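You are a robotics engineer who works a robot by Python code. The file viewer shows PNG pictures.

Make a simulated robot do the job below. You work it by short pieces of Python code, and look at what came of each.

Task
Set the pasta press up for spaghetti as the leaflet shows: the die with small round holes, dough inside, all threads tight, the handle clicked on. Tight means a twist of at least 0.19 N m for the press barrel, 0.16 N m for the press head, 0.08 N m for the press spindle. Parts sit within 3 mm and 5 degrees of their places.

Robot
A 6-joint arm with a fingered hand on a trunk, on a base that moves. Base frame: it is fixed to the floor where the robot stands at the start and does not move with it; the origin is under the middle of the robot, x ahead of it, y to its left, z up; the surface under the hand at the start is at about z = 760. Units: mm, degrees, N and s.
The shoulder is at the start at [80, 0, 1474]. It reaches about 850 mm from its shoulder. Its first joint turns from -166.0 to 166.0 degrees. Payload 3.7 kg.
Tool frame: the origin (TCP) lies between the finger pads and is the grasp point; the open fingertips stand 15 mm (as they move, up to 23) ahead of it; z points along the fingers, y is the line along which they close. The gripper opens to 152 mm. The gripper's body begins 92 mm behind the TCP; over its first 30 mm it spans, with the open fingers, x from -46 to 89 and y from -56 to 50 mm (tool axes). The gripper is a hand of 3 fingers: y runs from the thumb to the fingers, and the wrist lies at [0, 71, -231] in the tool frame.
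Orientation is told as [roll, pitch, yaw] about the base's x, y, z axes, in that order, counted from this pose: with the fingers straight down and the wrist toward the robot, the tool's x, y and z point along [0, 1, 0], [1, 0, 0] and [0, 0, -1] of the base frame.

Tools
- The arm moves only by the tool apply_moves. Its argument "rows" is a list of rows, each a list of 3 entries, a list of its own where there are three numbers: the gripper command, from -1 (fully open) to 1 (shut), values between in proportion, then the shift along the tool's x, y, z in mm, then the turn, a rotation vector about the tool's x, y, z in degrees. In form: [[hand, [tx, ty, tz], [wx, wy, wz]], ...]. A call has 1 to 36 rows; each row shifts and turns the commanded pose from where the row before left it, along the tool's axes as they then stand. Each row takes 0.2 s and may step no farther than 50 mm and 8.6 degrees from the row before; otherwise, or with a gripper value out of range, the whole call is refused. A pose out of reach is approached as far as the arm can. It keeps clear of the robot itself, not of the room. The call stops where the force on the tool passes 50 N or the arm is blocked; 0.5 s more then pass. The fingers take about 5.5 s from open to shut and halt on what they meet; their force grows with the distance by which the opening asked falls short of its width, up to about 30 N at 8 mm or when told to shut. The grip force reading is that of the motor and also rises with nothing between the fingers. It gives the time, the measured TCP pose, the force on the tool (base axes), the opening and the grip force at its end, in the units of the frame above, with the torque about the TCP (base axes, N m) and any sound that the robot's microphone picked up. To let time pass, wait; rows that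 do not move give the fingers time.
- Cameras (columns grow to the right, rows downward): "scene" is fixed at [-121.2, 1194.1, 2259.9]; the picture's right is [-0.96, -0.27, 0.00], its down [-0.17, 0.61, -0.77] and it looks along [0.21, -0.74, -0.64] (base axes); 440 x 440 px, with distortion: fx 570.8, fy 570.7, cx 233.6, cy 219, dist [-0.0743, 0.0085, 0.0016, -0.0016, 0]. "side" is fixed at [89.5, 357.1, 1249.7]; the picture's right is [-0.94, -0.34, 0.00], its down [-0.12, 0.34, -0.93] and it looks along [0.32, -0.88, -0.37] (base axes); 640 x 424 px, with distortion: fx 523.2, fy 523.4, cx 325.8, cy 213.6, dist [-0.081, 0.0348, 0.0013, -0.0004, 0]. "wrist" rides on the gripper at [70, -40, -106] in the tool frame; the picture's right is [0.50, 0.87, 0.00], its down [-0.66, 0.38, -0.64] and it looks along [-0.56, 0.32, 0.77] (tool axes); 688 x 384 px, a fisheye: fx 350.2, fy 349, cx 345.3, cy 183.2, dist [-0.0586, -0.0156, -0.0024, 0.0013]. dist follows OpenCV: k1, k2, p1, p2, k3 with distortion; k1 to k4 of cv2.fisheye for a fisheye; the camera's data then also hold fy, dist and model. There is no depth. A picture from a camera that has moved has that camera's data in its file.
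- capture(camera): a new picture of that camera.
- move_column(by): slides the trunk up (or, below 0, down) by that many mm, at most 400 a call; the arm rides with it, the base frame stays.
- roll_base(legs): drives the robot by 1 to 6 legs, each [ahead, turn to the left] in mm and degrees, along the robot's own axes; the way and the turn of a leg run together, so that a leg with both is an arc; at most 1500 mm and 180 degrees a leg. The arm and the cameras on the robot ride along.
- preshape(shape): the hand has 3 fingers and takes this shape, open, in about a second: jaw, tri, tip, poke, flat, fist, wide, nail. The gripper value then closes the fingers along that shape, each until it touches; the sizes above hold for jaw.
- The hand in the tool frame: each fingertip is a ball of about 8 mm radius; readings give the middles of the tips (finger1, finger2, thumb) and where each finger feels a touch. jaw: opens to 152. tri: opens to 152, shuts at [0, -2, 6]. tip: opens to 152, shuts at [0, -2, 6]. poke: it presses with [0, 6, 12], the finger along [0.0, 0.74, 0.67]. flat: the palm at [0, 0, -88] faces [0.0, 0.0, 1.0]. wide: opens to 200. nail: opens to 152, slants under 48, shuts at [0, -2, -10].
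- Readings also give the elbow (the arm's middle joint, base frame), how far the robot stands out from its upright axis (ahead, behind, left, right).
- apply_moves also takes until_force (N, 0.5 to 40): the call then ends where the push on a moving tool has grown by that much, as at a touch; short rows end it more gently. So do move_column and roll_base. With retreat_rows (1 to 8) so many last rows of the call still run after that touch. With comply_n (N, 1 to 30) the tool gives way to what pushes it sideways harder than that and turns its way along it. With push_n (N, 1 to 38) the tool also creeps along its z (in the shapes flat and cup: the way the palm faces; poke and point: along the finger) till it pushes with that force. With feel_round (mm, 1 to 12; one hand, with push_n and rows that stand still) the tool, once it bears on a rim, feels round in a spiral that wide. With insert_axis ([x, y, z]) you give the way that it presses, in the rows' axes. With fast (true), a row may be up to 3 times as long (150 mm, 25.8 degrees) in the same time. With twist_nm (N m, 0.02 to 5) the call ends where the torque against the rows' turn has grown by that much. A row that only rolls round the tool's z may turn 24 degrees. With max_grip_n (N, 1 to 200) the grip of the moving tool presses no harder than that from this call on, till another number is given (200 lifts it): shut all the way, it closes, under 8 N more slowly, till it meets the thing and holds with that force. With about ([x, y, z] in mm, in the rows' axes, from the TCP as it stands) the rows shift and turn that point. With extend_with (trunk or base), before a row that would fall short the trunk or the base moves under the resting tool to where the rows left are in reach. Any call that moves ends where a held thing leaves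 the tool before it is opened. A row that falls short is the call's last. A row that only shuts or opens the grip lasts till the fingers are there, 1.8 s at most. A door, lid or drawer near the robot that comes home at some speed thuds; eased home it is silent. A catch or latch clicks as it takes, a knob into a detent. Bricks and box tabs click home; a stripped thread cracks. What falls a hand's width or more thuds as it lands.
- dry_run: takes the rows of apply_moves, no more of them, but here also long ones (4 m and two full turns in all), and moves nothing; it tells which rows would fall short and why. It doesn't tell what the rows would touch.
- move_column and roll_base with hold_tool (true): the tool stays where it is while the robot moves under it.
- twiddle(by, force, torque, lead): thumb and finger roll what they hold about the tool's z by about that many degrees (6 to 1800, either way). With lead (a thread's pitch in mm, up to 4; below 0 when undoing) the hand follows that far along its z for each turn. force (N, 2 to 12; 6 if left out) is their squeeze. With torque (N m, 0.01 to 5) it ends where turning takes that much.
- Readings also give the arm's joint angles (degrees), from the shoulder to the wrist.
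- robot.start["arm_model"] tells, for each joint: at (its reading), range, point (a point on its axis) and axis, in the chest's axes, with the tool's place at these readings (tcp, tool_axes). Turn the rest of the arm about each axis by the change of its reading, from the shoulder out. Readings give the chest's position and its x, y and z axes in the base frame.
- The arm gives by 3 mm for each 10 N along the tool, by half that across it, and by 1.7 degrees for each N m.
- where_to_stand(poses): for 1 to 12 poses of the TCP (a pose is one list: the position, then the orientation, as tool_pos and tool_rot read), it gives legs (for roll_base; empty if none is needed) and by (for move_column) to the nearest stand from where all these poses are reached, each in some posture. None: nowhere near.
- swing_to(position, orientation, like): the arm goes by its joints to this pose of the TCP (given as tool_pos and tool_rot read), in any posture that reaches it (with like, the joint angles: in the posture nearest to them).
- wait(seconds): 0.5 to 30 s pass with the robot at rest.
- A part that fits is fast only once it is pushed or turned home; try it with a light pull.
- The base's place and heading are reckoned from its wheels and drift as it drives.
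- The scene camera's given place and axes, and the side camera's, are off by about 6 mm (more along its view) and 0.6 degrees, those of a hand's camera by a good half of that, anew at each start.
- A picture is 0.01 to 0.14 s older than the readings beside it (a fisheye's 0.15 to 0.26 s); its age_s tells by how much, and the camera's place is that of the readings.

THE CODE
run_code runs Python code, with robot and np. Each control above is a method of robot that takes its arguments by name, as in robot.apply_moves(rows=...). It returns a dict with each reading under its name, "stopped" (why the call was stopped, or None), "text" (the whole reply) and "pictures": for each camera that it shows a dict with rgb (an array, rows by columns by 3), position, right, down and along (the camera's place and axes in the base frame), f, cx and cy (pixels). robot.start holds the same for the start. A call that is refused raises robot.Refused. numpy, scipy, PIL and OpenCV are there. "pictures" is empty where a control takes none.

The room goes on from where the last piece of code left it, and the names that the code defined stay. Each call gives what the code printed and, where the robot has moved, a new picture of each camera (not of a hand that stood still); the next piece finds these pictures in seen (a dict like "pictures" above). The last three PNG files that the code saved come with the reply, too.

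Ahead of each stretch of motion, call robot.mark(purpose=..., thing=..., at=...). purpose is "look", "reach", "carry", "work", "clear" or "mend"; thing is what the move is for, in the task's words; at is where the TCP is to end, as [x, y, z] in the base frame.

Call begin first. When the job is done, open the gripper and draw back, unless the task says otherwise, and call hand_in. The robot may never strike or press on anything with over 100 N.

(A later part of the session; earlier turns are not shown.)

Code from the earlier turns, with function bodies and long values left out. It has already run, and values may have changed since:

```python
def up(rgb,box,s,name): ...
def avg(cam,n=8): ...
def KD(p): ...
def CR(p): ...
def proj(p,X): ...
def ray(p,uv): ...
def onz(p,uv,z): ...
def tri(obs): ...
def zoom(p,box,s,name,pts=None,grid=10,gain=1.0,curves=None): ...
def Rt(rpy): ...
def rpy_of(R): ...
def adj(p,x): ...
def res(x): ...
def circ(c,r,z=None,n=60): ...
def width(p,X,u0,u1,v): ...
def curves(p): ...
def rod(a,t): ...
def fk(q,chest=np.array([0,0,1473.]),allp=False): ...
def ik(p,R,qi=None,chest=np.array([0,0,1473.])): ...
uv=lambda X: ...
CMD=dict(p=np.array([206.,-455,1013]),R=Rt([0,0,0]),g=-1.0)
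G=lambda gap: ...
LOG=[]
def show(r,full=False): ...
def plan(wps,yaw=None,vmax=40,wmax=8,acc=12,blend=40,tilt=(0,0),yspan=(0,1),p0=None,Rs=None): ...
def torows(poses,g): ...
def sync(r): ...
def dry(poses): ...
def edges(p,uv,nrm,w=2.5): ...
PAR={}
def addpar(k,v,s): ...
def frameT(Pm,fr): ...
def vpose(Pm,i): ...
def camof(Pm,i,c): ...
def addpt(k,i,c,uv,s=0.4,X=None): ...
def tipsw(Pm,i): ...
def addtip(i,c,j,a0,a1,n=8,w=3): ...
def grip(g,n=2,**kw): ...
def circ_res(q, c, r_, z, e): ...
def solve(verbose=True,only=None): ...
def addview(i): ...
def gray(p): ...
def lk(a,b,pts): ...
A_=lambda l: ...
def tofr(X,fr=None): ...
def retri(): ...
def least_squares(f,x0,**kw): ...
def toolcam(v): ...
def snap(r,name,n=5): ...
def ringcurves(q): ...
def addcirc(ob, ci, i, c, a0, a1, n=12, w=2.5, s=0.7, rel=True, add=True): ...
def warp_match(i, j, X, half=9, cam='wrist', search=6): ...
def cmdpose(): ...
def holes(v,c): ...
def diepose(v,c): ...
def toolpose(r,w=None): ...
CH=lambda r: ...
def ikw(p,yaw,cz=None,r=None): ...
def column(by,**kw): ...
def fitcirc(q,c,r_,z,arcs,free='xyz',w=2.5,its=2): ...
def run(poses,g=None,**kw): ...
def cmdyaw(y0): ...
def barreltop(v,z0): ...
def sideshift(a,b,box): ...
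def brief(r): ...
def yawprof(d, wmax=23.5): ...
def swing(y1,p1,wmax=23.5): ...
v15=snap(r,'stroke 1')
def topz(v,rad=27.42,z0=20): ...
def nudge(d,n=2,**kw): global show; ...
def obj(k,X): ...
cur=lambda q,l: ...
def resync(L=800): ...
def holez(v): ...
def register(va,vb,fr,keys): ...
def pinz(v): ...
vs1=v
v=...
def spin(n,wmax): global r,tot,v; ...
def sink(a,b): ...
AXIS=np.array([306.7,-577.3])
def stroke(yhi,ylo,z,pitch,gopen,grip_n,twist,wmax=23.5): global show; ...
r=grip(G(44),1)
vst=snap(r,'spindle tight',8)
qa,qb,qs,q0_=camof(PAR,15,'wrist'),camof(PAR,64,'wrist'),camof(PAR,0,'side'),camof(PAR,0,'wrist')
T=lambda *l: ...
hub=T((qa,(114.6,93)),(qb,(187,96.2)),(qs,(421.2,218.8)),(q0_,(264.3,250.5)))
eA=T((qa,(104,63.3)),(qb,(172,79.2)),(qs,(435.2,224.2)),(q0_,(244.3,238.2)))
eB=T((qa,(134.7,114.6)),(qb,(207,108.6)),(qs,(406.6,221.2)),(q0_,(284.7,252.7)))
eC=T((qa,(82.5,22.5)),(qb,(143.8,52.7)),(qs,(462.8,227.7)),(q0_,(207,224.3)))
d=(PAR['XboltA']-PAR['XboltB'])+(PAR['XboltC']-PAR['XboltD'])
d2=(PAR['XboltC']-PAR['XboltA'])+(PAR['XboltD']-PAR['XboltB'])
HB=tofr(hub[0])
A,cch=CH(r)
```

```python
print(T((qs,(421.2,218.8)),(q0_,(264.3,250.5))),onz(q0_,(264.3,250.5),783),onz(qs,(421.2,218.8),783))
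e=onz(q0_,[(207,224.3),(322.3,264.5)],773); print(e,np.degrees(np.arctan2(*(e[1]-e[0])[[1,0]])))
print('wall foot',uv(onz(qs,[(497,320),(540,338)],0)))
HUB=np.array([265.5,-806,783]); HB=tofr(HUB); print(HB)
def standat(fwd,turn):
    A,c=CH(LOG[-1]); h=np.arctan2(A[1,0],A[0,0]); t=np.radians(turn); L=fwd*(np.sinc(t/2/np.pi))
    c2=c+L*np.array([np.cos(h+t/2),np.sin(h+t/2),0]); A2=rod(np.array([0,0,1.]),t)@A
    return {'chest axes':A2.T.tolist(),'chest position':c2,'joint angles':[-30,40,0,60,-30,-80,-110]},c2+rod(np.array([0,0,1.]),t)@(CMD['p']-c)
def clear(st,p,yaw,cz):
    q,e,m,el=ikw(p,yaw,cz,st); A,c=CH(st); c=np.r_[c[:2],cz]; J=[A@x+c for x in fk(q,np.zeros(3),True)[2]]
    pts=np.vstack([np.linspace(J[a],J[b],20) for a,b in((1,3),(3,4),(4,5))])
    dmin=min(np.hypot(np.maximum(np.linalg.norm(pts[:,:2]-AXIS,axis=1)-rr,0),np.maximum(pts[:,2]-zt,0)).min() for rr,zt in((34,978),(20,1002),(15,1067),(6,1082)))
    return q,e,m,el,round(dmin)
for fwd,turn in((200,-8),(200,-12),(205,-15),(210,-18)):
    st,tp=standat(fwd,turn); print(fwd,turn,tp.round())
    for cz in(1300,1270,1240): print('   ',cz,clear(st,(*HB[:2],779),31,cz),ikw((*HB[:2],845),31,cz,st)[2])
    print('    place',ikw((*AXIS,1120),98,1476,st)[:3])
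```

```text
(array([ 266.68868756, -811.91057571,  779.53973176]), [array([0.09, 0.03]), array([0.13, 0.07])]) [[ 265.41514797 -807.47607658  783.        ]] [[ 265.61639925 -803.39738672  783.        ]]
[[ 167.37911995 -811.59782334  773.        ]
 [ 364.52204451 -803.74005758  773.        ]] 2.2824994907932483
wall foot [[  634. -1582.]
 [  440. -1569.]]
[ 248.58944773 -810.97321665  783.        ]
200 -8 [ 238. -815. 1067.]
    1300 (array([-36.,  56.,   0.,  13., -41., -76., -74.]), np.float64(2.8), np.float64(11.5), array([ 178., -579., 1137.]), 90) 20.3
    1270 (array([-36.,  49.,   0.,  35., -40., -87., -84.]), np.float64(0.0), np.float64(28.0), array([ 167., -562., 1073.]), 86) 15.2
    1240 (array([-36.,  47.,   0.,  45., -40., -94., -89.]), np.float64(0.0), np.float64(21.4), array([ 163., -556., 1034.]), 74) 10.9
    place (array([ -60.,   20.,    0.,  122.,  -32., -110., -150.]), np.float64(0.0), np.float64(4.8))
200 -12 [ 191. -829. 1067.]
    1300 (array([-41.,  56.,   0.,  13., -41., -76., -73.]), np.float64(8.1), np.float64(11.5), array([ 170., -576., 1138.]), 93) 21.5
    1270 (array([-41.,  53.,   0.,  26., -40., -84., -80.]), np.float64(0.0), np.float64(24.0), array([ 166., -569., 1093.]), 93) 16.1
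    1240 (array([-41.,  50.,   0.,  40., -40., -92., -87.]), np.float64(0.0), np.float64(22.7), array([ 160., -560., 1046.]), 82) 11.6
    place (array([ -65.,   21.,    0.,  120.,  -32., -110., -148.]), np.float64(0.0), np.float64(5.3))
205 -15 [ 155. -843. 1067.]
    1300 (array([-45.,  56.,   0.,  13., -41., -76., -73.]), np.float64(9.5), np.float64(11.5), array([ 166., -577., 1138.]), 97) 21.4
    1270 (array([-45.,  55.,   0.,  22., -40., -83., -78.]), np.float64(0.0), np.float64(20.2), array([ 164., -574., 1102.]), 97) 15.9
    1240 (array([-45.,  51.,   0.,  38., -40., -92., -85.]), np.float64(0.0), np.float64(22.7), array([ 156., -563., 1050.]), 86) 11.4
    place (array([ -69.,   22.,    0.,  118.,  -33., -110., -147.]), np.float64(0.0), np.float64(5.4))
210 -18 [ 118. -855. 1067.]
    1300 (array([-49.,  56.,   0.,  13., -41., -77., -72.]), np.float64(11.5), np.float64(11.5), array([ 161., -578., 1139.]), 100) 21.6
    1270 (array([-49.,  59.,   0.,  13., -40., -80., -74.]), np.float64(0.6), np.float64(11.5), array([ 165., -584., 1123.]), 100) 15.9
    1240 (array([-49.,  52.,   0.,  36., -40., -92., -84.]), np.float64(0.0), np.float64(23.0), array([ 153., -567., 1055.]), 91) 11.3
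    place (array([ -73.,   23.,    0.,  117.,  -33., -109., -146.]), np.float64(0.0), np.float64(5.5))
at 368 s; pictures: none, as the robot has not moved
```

```python
r=run(plan([(*CMD['p'][:2],1118)],yaw=43,vmax=15,acc=5,yspan=(.2,1)))
robot.mark(purpose='reach',thing='handle',at=[HB[0],HB[1],779])
if not r['stopped'] and r['tool_pos'][2]>1114:
    r=show(robot.roll_base(legs=[[200,-12]]),True); print(r['stopped'])
    FR=3; addpar('fr3',PAR['fr2'].copy(),[30,30,3]); sync(r); resync()
    vn=snap(r,'after drive 3',6)
    q=camof(PAR,vn['i'],'wrist'); zoom(q,(0,0,688,384),2,'a.png',gain=1.4,grid=50,pts=proj(q,[HUB]+[PAR['Xbolt'+k] for k in 'ABCD']))
    print(ikw((*HB[:2],779),31,1258),ikw((*HB[:2],1060),31),ikw((*AXIS,1120),98))
```

```text
clock: 369.3 | tool_pos: [305.9, -578.2, 1117.1] | tool_rot: [-0.1, 0.0, 42.8] | ft_force: [0.3, 0.2, 0.6] | ft_torque: [0.02, -0.02, -0.02] | finger_gap: 45.2 | finger_force: 0.0 | fingertips: [[25.9, 15.4, 5.3], [-26.4, 15.4, 6.0], [-1.2, -30.1, 6.1]] | joint angles: [-34.3, 47.9, 0.0, 66.3, -42.1, -106.9, -107.6] | joints allow a turn about the tool's z of: [20.0, -70.0] | robot x, y, heading: [2.7, -43.7, -83.6] | chest position: [4.4, -48.7, 1475.2]
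   err [-0.6  0.3 -0.9]
clock: 371.4 | tool_pos: [187.7, -839.1, 1116.1] | tool_rot: [0.1, -0.1, 30.6] | ft_force: [0.5, -0.5, -1.1] | ft_torque: [-0.01, 0.03, 0.04] | finger_gap: 45.2 | finger_force: 0.1 | shape: tip | fingertips: [[25.9, 15.4, 5.3], [-26.4, 15.4, 6.0], [-1.2, -30.1, 6.1]] | joint angles: [-34.3, 48.1, 0.0, 65.9, -42.1, -106.7, -107.7] | elbow: [129.7, -578.8, 1270.7] | trunk travel left (down, up): [-836.0, 4.0] | robot x, y, heading: [8.4, -250.4, -96.1] | stands out: [616.0, 268.0, 359.0, 304.0] | chest position: [7.3, -257.3, 1474.6] | chest axes: [[-0.1063, -0.9943, -0.0025], [0.9943, -0.1063, 0.0001], [-0.0003, -0.0025, 1.0]]
None
   commanded [ 187.84 -837.19 1117.47] [ 0.04 -0.04 30.53]
(array([-41.,  48.,   0.,  40., -40., -91., -85.]), np.float64(0.0), np.float64(23.9), array([ 159., -562., 1054.])) (array([ -41.,   47.,    0.,   56.,  -41., -102.,  -95.]), np.float64(0.0), np.float64(12.6), array([ 157., -560., 1267.])) (array([ -66.,   21.,    0.,  121.,  -33., -111., -148.]), np.float64(0.0), np.float64(4.3), array([ 132., -412., 1167.]))
at 371 s; pictures: scene, wrist, side, a.png
```

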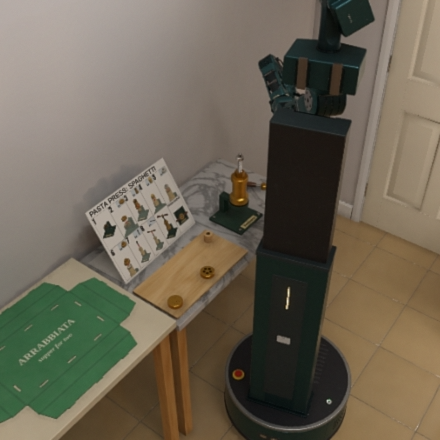

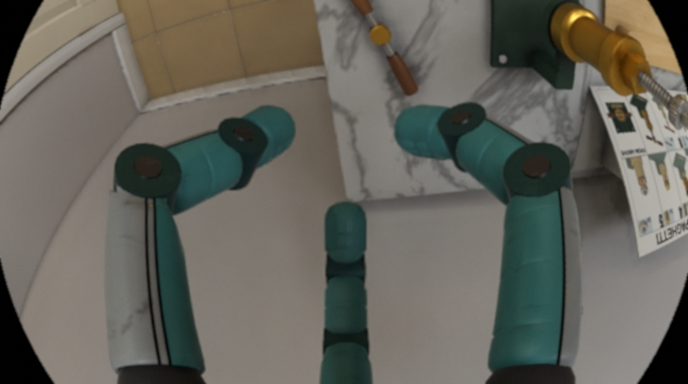

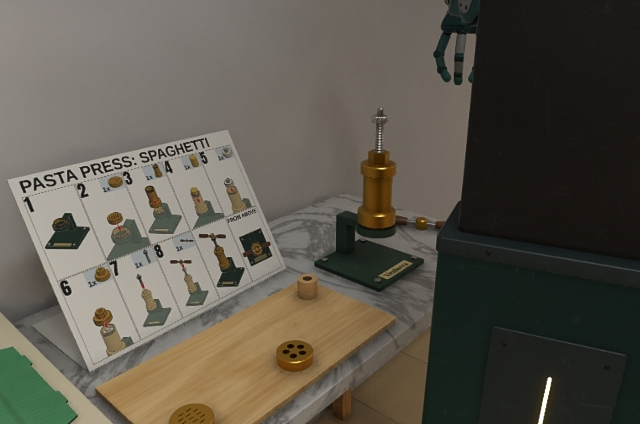

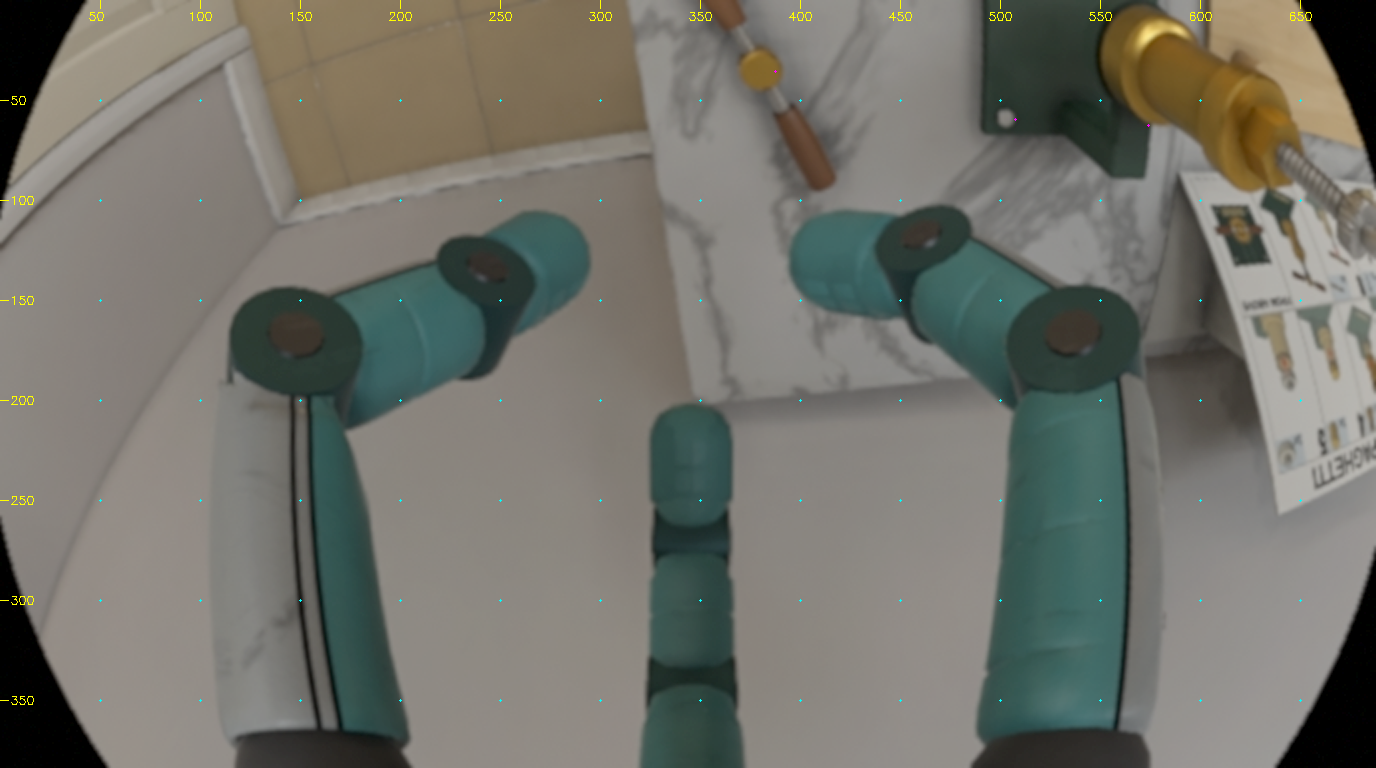

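```python
ps=plan([(HB[0],HB[1]-2,1058)],yaw=31,vmax=25,acc=7)
r=run(ps+ps[-1:],G(48))
vh=snap(r,'high over handle',8)
q=camof(PAR,vh['i'],'wrist'); zoom(q,(300,0,660,200),4,'a.png',gain=1.4,grid=20,pts=proj(q,[HUB]+[PAR['Xbolt'+k] for k in 'ABCD']+[PAR['Xleaf'],PAR['X_fa1']]))
print(proj(q,[HUB]+[PAR['Xbolt'+k] for k in 'ABCD']+[PAR['Xleaf'],PAR['X_fa1']]).round(1))
print(fitcirc(q,HUB[:2],13.7,782,[(0,350)],'xyr',5),warp_match(6,vh['i'],PAR['XboltD'],search=9))
```

```text
clock: 373.0 | tool_pos: [249.1, -812.0, 1057.6] | tool_rot: [0.2, 0.1, 31.0] | ft_force: [0.0, 1.0, -0.4] | ft_torque: [0.01, 0.04, 0.01] | finger_gap: 48.8 | finger_force: 0.0 | fingertips: [[27.7, 15.7, 5.6], [-28.7, 15.7, 5.2], [-0.1, -32.3, 5.2]] | joint angles: [-41.2, 48.2, 0.0, 52.5, -40.8, -100.9, -94.0] | joints allow a turn about the tool's z of: [30.0, -80.0] | robot x, y, heading: [8.4, -250.3, -96.1] | chest position: [7.6, -254.3, 1476.3]
   err [ 0.5  1.  -0.4]
[[345.7  15.7]
 [575.5 -38.8]
 [490.3 -56.8]
 [573.5  49.1]
 [494.   43.7]
 [595.4  78.2]
 [613.2  97.4]]
(array([ 264.34, -809.12]), np.float64(14.04), 782, np.float64(0.46)) (array([491.71759075,  43.69563494]), np.float32(0.94854116))
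at 373 s; pictures: scene, wrist, side, a.png
```

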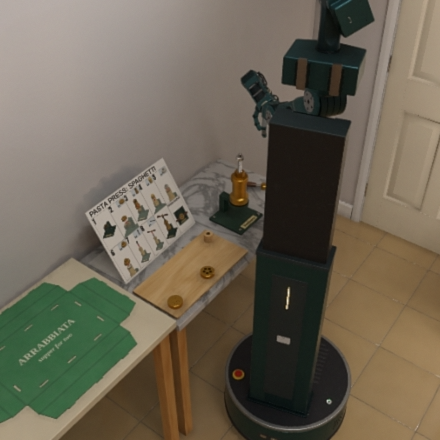

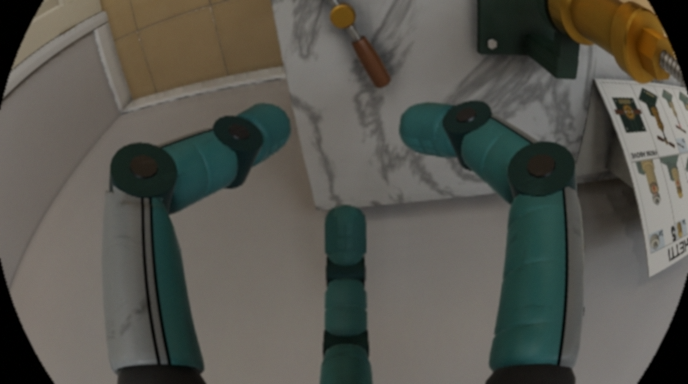

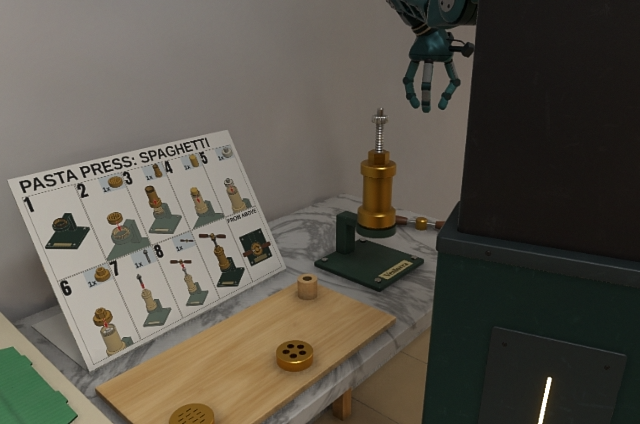

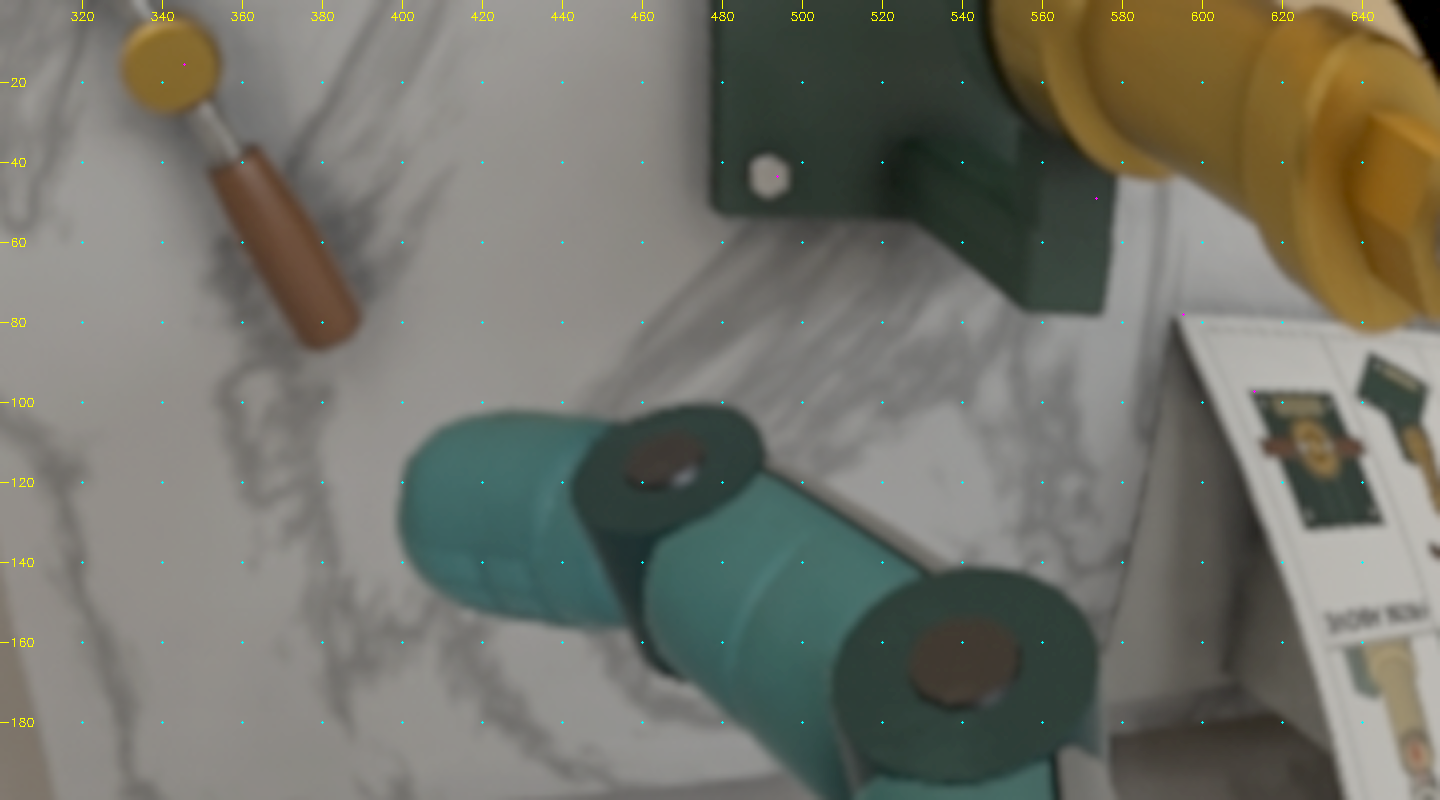

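```python
r=column(-218)
ps=plan([(CMD['p'][0]-1,CMD['p'][1]-1,820)],vmax=12,acc=6)
r=run(ps+ps[-1:]*2,G(44))
vh2=snap(r,'over handle',8)
q=camof(PAR,vh2['i'],'wrist'); f=fitcirc(q,(264.3,-809.1),13.7,782,[(80,280)],'xyr',5); print(f,vpose(PAR,vh2['i'])[0])
zoom(q,(240,0,460,230),6,'a.png',gain=1.4,grid=10,curves=[proj(q,circ(f[0],f[1],f[2])),proj(q,circ(f[0],14,760.3))])
zoom(vh2['side'],(385,165,455,240),12,'c.png',gain=1.4)
```

```text
clock: 376.0 | tool_pos: [248.4, -812.6, 841.2] | tool_rot: [0.1, 0.0, 31.0] | ft_force: [0.1, -0.4, 0.2] | ft_torque: [-0.02, -0.01, 0.0] | finger_gap: 48.8 | finger_force: 0.0 | fingertips: [[27.7, 15.7, 5.6], [-28.7, 15.7, 5.2], [-0.1, -32.3, 5.2]] | joint angles: [-41.2, 48.2, 0.0, 52.5, -40.8, -100.9, -94.0] | robot x, y, heading: [8.4, -250.3, -96.1] | chest position: [6.1, -254.6, 1258.3]
cmd tracked [ 248.6 -813.   840. ] planner [ 248.8 -812.8  839.3]
clock: 377.0 | tool_pos: [248.2, -812.9, 820.8] | tool_rot: [0.2, 0.0, 31.0] | ft_force: [-1.4, 0.7, -0.3] | mean force: [-0.34, 0.19, -0.58] | ft_torque: [-0.02, 0.01, 0.03] | finger_gap: 44.0 | finger_force: 0.0 | fingertips: [[26.3, 15.2, 6.3], [-25.7, 14.4, 6.0], [0.0, -30.0, 5.4]] | joint angles: [-41.2, 48.2, 0.0, 48.1, -40.3, -97.6, -91.1] | joints allow a turn about the tool's z of: [20.0, -80.0] | robot x, y, heading: [8.4, -250.3, -96.1] | chest position: [6.1, -254.7, 1258.3]
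   err [0.4 0.9 0.8]
(array([ 261.96, -810.42]), np.float64(14.0), 782, np.float64(0.37)) [ 265.18918849 -807.82174755  820.66292765]
at 377 s; pictures: scene, wrist, side, a.png, c.png
```

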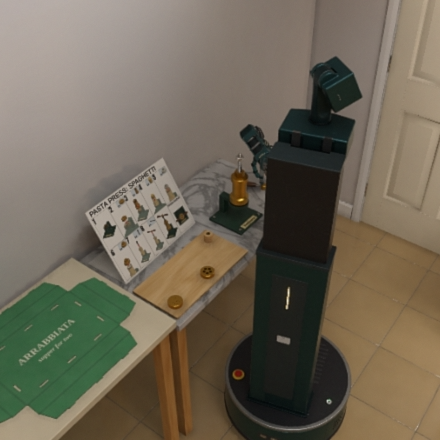

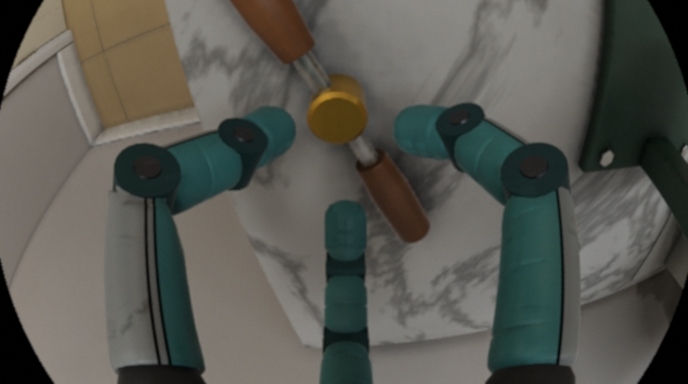

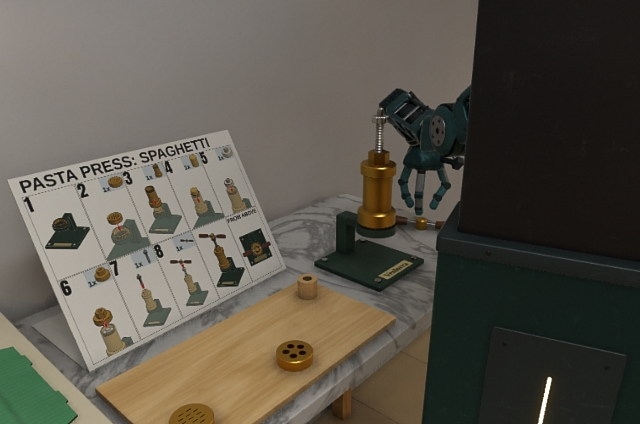

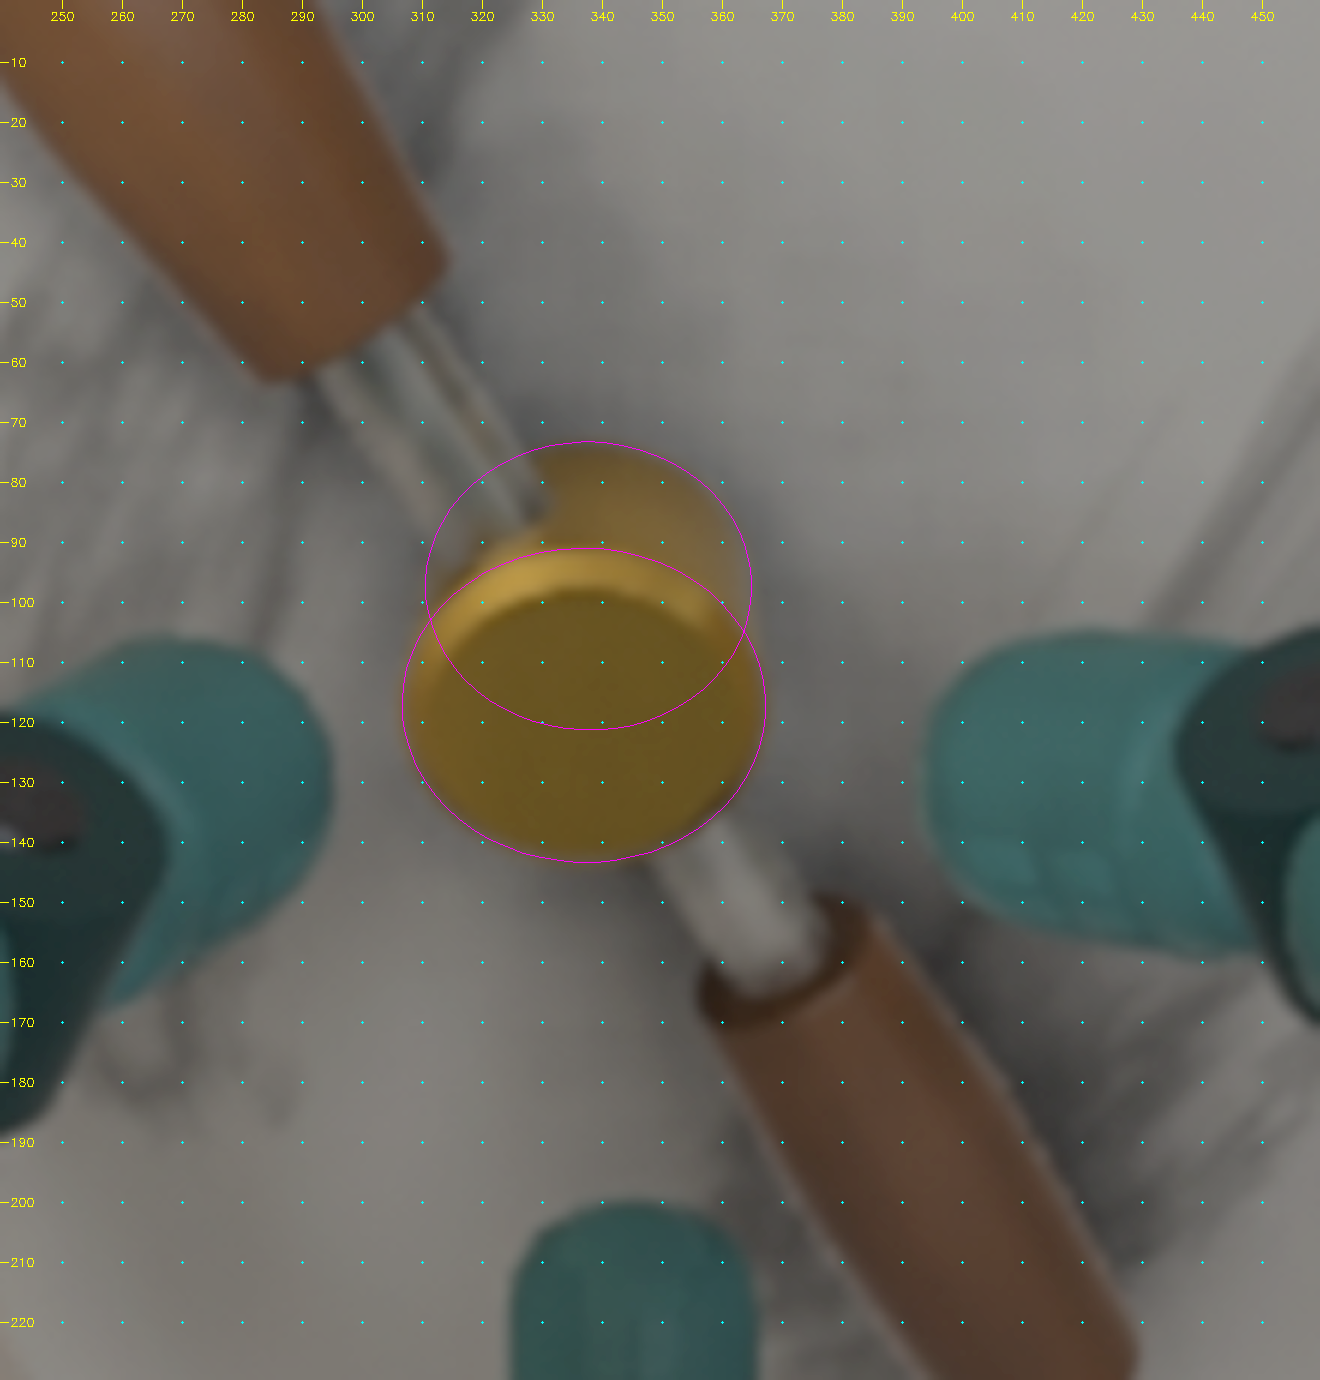

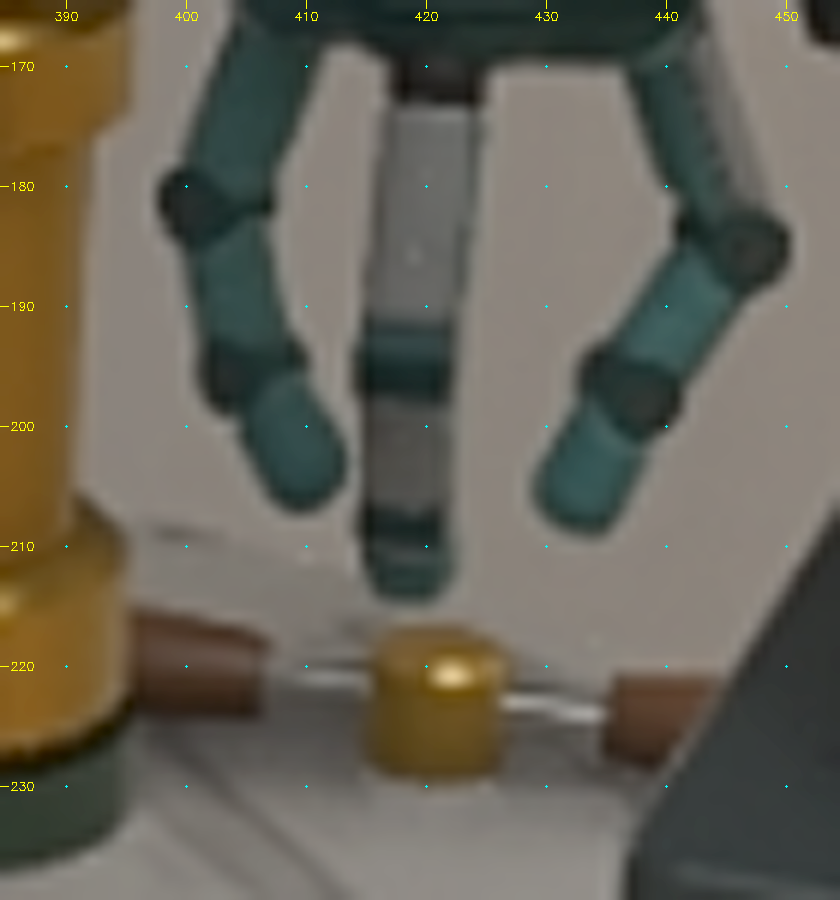

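```python
for z in(772,774,776,778):
    e=onz(q,[(298.8,53.5),(370.5,160.3)],z); d=e[1]-e[0]; print(z,(e.mean(0)[:2]-f[0]).round(1),np.linalg.norm(d).round(1),np.degrees(np.arctan2(d[1],d[0])).round(1))
print('bar dia',np.linalg.norm(np.diff(ray(q,[(302.5,75),(319,63.5)]),axis=0))*np.linalg.norm(onz(q,(311,69),775)[0]-q['position']),'wood end',np.linalg.norm(np.diff(ray(q,[(283,62),(314.5,42)]),axis=0))*np.linalg.norm(onz(q,(299,53),775)[0]-q['position']))
print('tool yaw world',rpy_of(vpose(PAR,vh2['i'])[1]))
print(fitcirc(q,f[0],11.5,783.5,[(-60,60)],'xy',3))
print('side heights',[(z,proj(qs,[265.5,-807,z])[0].round(1)) for z in(760,774,776,782,784)])
```

```text
772 [ 1.2 -0.4] 69.6 1.9
774 [0.3 0.1] 68.7 1.9
776 [-0.6  0.6] 67.8 1.9
778 [-1.5  1.2] 66.9 1.9
bar dia 9.086552856567055 wood end 16.536560534247997
tool yaw world [ 0.1510073   0.04937145 32.37010075]
(array([ 262.01, -810.41]), 11.5, 783.5, np.float64(0.26))
side heights [(760, array([420.8, 227.2])), (774, array([421.3, 221.8])), (776, array([421.3, 221. ])), (782, array([421.5, 218.7])), (784, array([421.6, 217.9]))]
at 377 s; pictures: none, as the robot has not moved
```

```python
c=CMD['p'][:2]+[-3.0,-4.6]
r=run(plan([(*c,808),(*c,798)],yaw=30.5,vmax=10,acc=5,blend=8))
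ps=plan([(*c,780.3)],vmax=4)
r=run(ps+ps[-1:],until_force=2.5)
vh3=snap(r,'at handle',5); tc=toolcam(vh3); print(fitcirc(tc,(2,-1.2),14,1.7,[(80,150),(210,280)],'xy',4),vpose(PAR,vh3['i'])[0])
zoom(vh3['wrist'],(240,60,460,270),6,'a.png',gain=1.6)
```

```text
clock: 378.3 | tool_pos: [245.5, -817.4, 799.0] | tool_rot: [0.2, 0.0, 30.6] | ft_force: [0.5, 0.7, -0.7] | ft_torque: [-0.02, -0.04, 0.03] | finger_gap: 44.0 | finger_force: 0.1 | fingertips: [[26.3, 15.2, 6.3], [-25.7, 14.4, 6.0], [0.0, -30.0, 5.4]] | joint angles: [-40.6, 49.7, 0.0, 40.3, -40.0, -92.7, -87.1] | joints allow a turn about the tool's z of: [10.0, -80.0] | robot x, y, heading: [8.4, -250.3, -96.1] | chest position: [6.1, -254.8, 1258.3]
   err [0.7 1.  1. ]
clock: 379.9 | tool_pos: [246.2, -817.4, 780.4] | tool_rot: [0.2, 0.1, 30.6] | ft_force: [0.6, -0.2, 0.2] | ft_torque: [-0.01, -0.01, -0.02] | finger_gap: 44.0 | finger_force: 0.1 | fingertips: [[26.3, 15.2, 6.3], [-25.7, 14.4, 6.0], [0.0, -30.0, 5.4]] | joint angles: [-40.6, 50.9, 0.0, 33.9, -39.9, -88.6, -83.8] | joints allow a turn about the tool's z of: [10.0, -80.0] | robot x, y, heading: [8.4, -250.3, -96.1] | chest position: [6.2, -254.8, 1258.3]
   err [1.4 1.  0.1]
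(array([ 2.25, -1.53]), 14, 1.7, np.float64(0.4)) [ 262.56801407 -812.58379359  780.43906018]
at 380 s; pictures: scene, wrist, side, a.png
```

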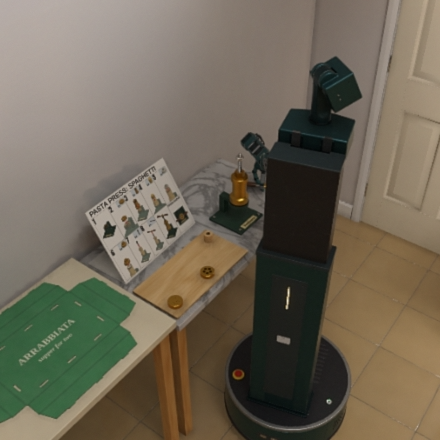

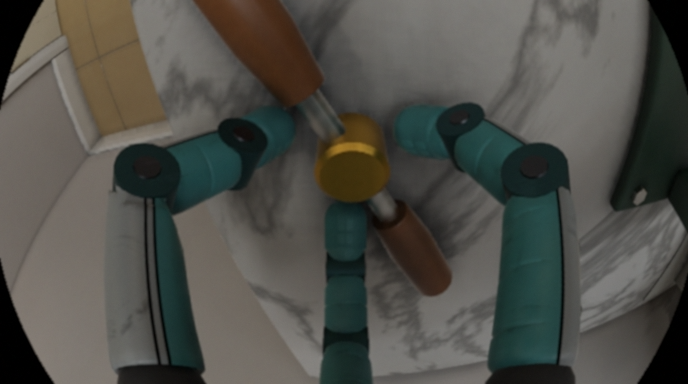

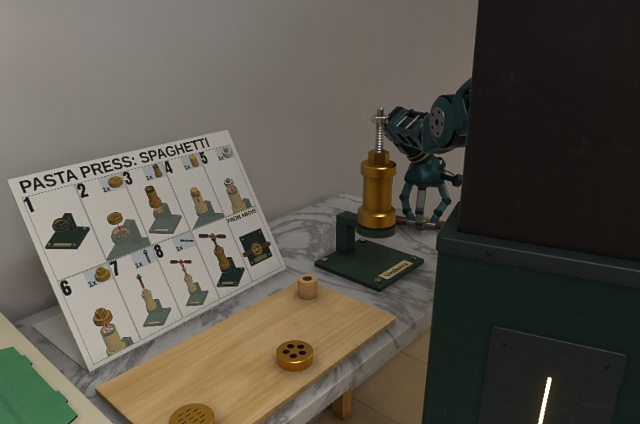

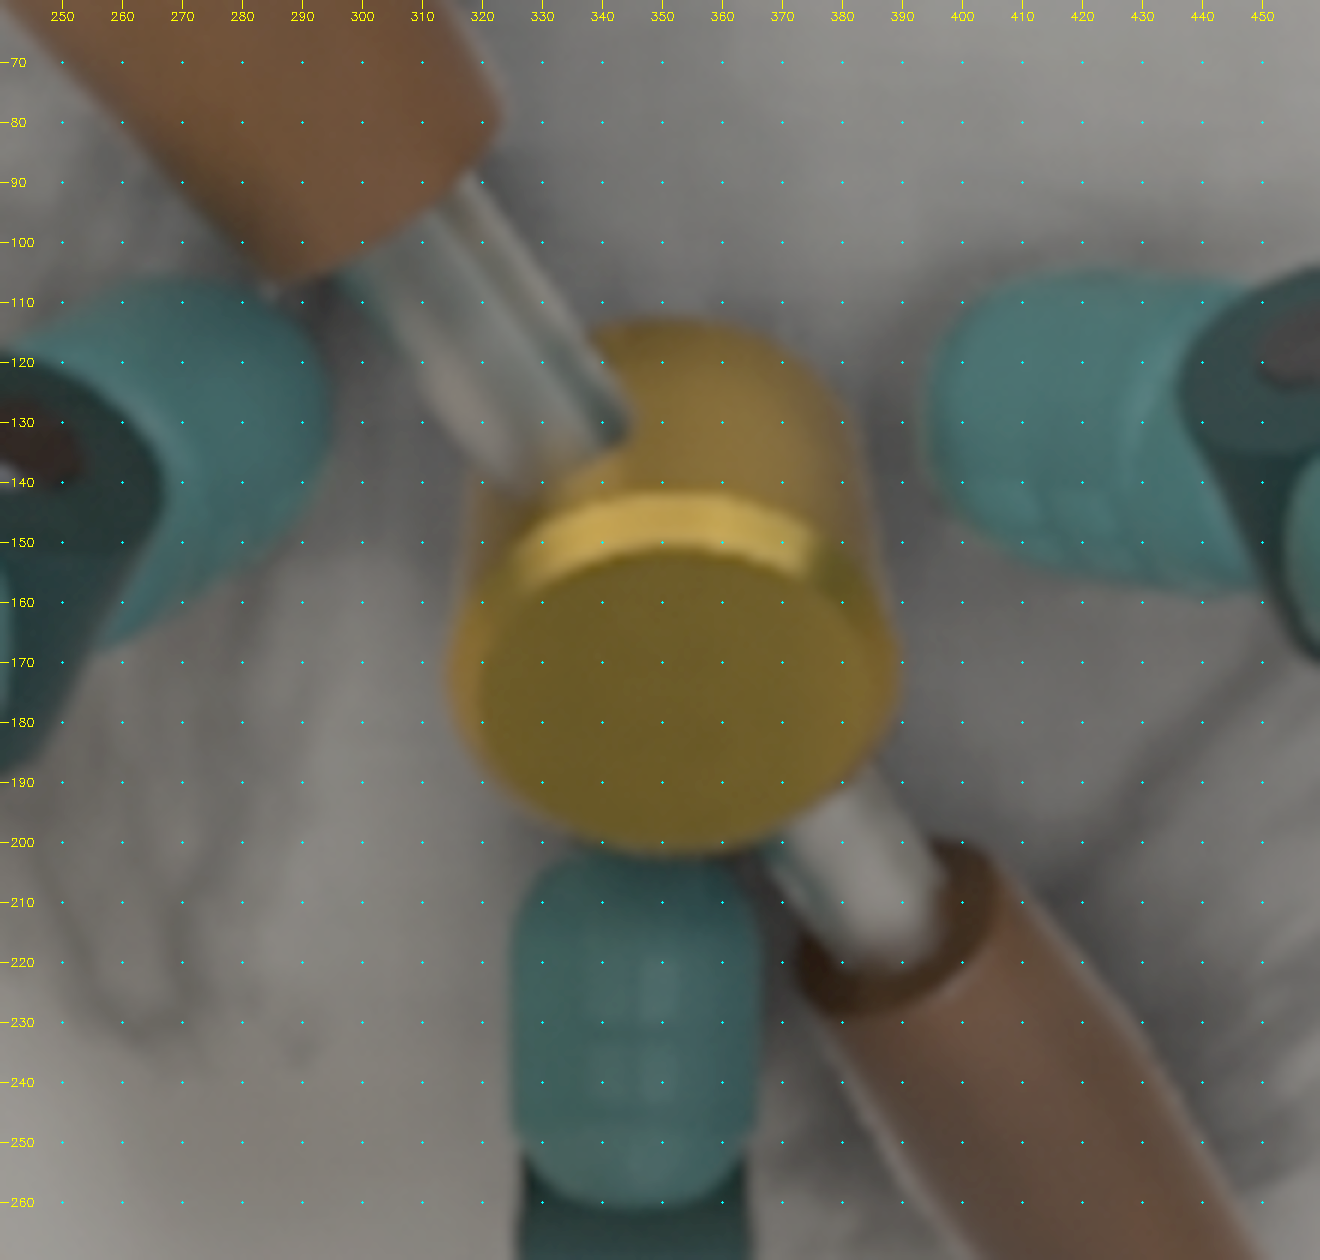

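```python
r=grip(1,3,max_grip_n=22)
vg=snap(r,'handle gripped',5); tc=toolcam(vg); print(fitcirc(tc,(2,-1.2),14,1.7,[(80,150),(210,280)],'xy',4))
zoom(vg['wrist'],(240,60,460,270),6,'a.png',gain=1.6)
```

```text
clock: 382.7 | tool_pos: [244.2, -818.7, 779.7] | tool_rot: [0.2, 0.0, 30.6] | ft_force: [0.1, 0.7, 0.4] | mean force: [0.13, -0.06, 0.07] | ft_torque: [0.02, -0.04, 0.03] | finger_gap: 22.6 | finger_force: 15.6 | fingertips: [[18.5, 10.6, 6.6], [-15.2, 9.4, 5.7], [-0.1, -17.2, 5.3]] | touch: [[15.0, 8.9, 5.9], [-9.1, 8.5, 5.9], [2.2, -12.1, 4.9]] | joint angles: [-40.5, 51.1, 0.0, 33.5, -39.9, -88.4, -83.7] | joints allow a turn about the tool's z of: [10.0, -80.0] | robot x, y, heading: [8.4, -250.3, -96.1] | chest position: [6.3, -255.0, 1258.3]
   err [-0.6 -0.3 -0.6]
(array([ 2.42, -2.58]), 14, 1.7, np.float64(0.65))
at 383 s; pictures: scene, wrist, side, a.png
```

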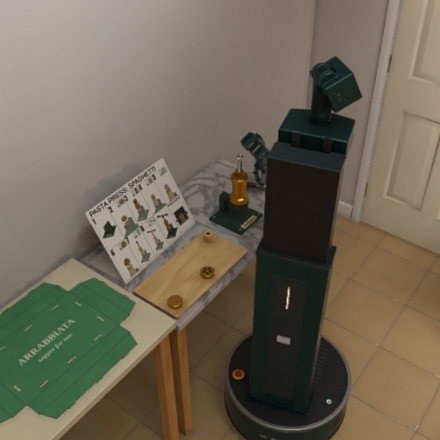

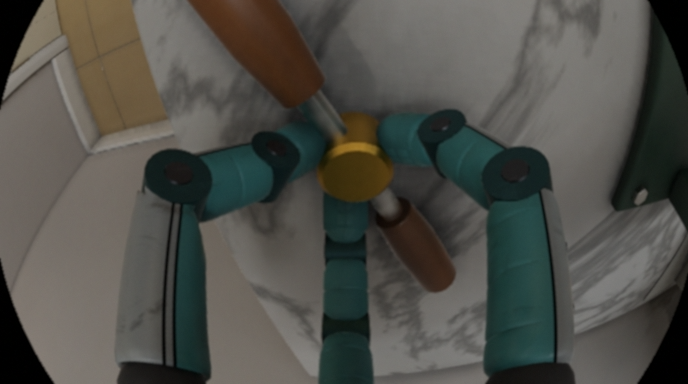

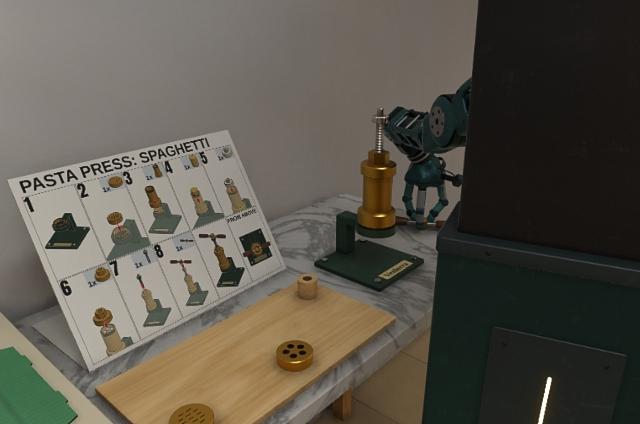

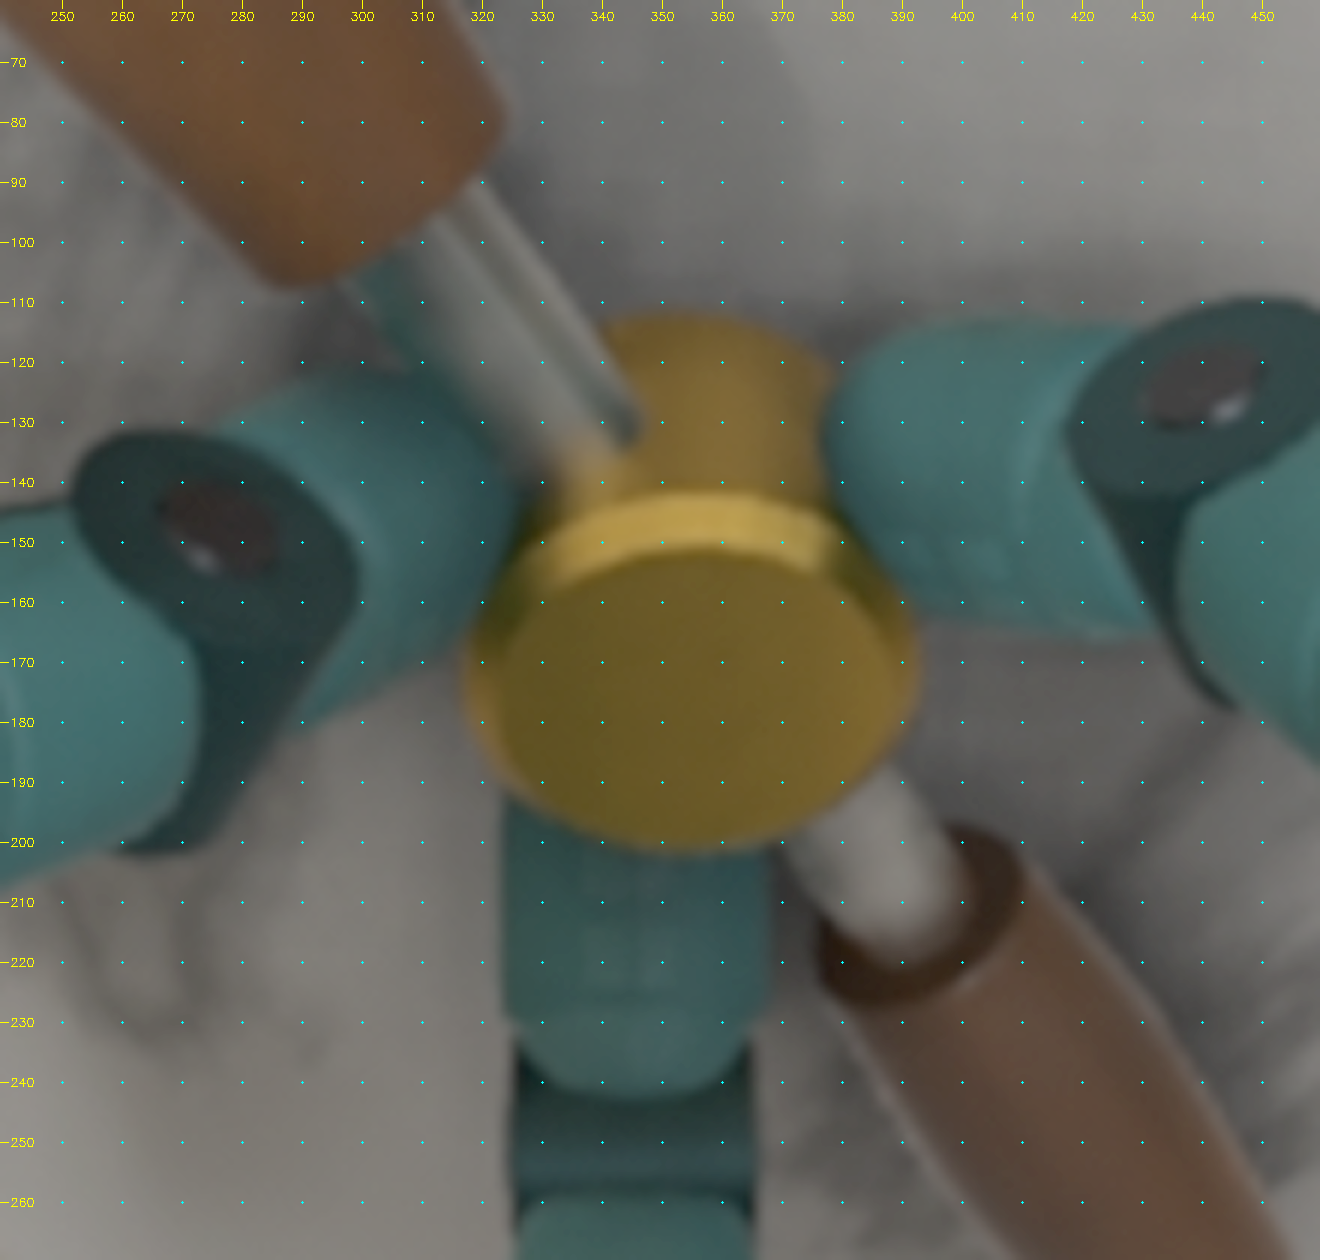

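```python
robot.mark(purpose='carry',thing='handle',at=[308,-580,1087])
r=run(plan([(*CMD['p'][:2],830)],vmax=14,acc=3.5))
vl=snap(r,'handle lifted',3); f1=fitcirc(toolcam(vl),(2.6,-2.4),14,1.7,[(80,150),(210,280)],'xy',4); print(f1)
if r['finger_gap']>19 and 'touch' in r and not r['stopped'] and np.linalg.norm(f1[0]-[2.4,-2.6])<2:
    r=column(220)
    vl2=snap(r,'handle high',6); print(fitcirc(toolcam(vl2),(2.6,-2.4),14,1.7,[(80,150),(210,280)],'xy',4))
    zoom(vl2['wrist'],(240,60,460,270),5,'a.png',gain=1.6)
    i=vh['i']; addview(i); addpt('boltD',i,'wrist',(491.7,43.7),.3); addpt('leaf',i,'wrist',(593.6,78.2),.6); addpt('_fa1',i,'wrist',(611.7,97.2),.6)
    addpar('Xhub2',HUB,[1.5,4,1]); addpt('hub2',i,'wrist',(342.2,15.8),.3)
    addview(vh2['i']); addpt('hub2',vh2['i'],'wrist',proj(q,[*f[0],783])[0],.5)
    for j in range(3): addtip(i,'side',j,20,160,w=2.5)
    solve(only=['fr3','v%d'%i,'v%d'%vh2['i'],'Xhub2']); print(tofr(PAR['Oring']))
```

```text
clock: 384.4 | tool_pos: [246.4, -819.8, 832.0] | tool_rot: [0.2, 0.1, 30.6] | ft_force: [-0.2, -0.2, -1.7] | ft_torque: [0.01, 0.0, -0.01] | finger_gap: 22.1 | finger_force: 22.1 | fingertips: [[20.3, 11.3, 7.0], [-13.9, 7.6, 5.4], [-0.6, -16.2, 4.5]] | touch: [[14.7, 9.7, 6.7], [-8.5, 8.2, 6.4], [1.6, -12.0, 5.2]] | joint angles: [-40.6, 49.4, 0.0, 48.0, -40.4, -98.3, -91.9] | joints allow a turn about the tool's z of: [20.0, -80.0] | robot x, y, heading: [8.4, -250.3, -96.1] | chest position: [6.3, -255.0, 1258.3]
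   err [ 1.6 -1.4  2. ]
(array([ 2.59, -2.87]), 14, 1.7, np.float64(0.65))
clock: 387.8 | tool_pos: [245.4, -818.7, 1052.1] | tool_rot: [0.2, 0.1, 30.6] | ft_force: [0.3, -0.3, -2.0] | ft_torque: [-0.04, -0.01, -0.01] | finger_gap: 21.3 | finger_force: 22.4 | fingertips: [[20.3, 11.3, 7.0], [-13.9, 7.6, 5.4], [-0.6, -16.2, 4.5]] | touch: [[14.9, 8.9, 5.8], [-9.3, 8.3, 6.1], [2.3, -12.2, 5.0]] | joint angles: [-40.6, 49.3, 0.0, 48.6, -40.5, -98.6, -92.2] | robot x, y, heading: [8.4, -250.3, -96.1] | chest position: [7.7, -253.9, 1476.5]
cmd tracked [ 244.8 -818.4 1050. ] planner [ 245.9 -818.7 1051. ]
(array([ 2.44, -2.77]), 14, 1.7, np.float64(0.53))
fr3 [12.73 11.48  1.33] +- [1.1 0.7 0.2]
v82 [-0.28 -0.25 -1.5  -0.1   0.15 -0.  ] +- [0.4 0.4 0.3 0.1 0.1 0.1]
Xhub2 [ 265.54 -805.21  782.78] +- [0.6 0.7 0.9]
v83 [ 0.28  0.25  0.05  0.01 -0.02 -0.  ] +- [0.4 0.4 0.4 0.1 0.1 0.1]
cost 89.20022121953305 515
[ 303.76605889 -582.08822521    0.        ]
at 388 s; pictures: scene, wrist, side, a.png
```

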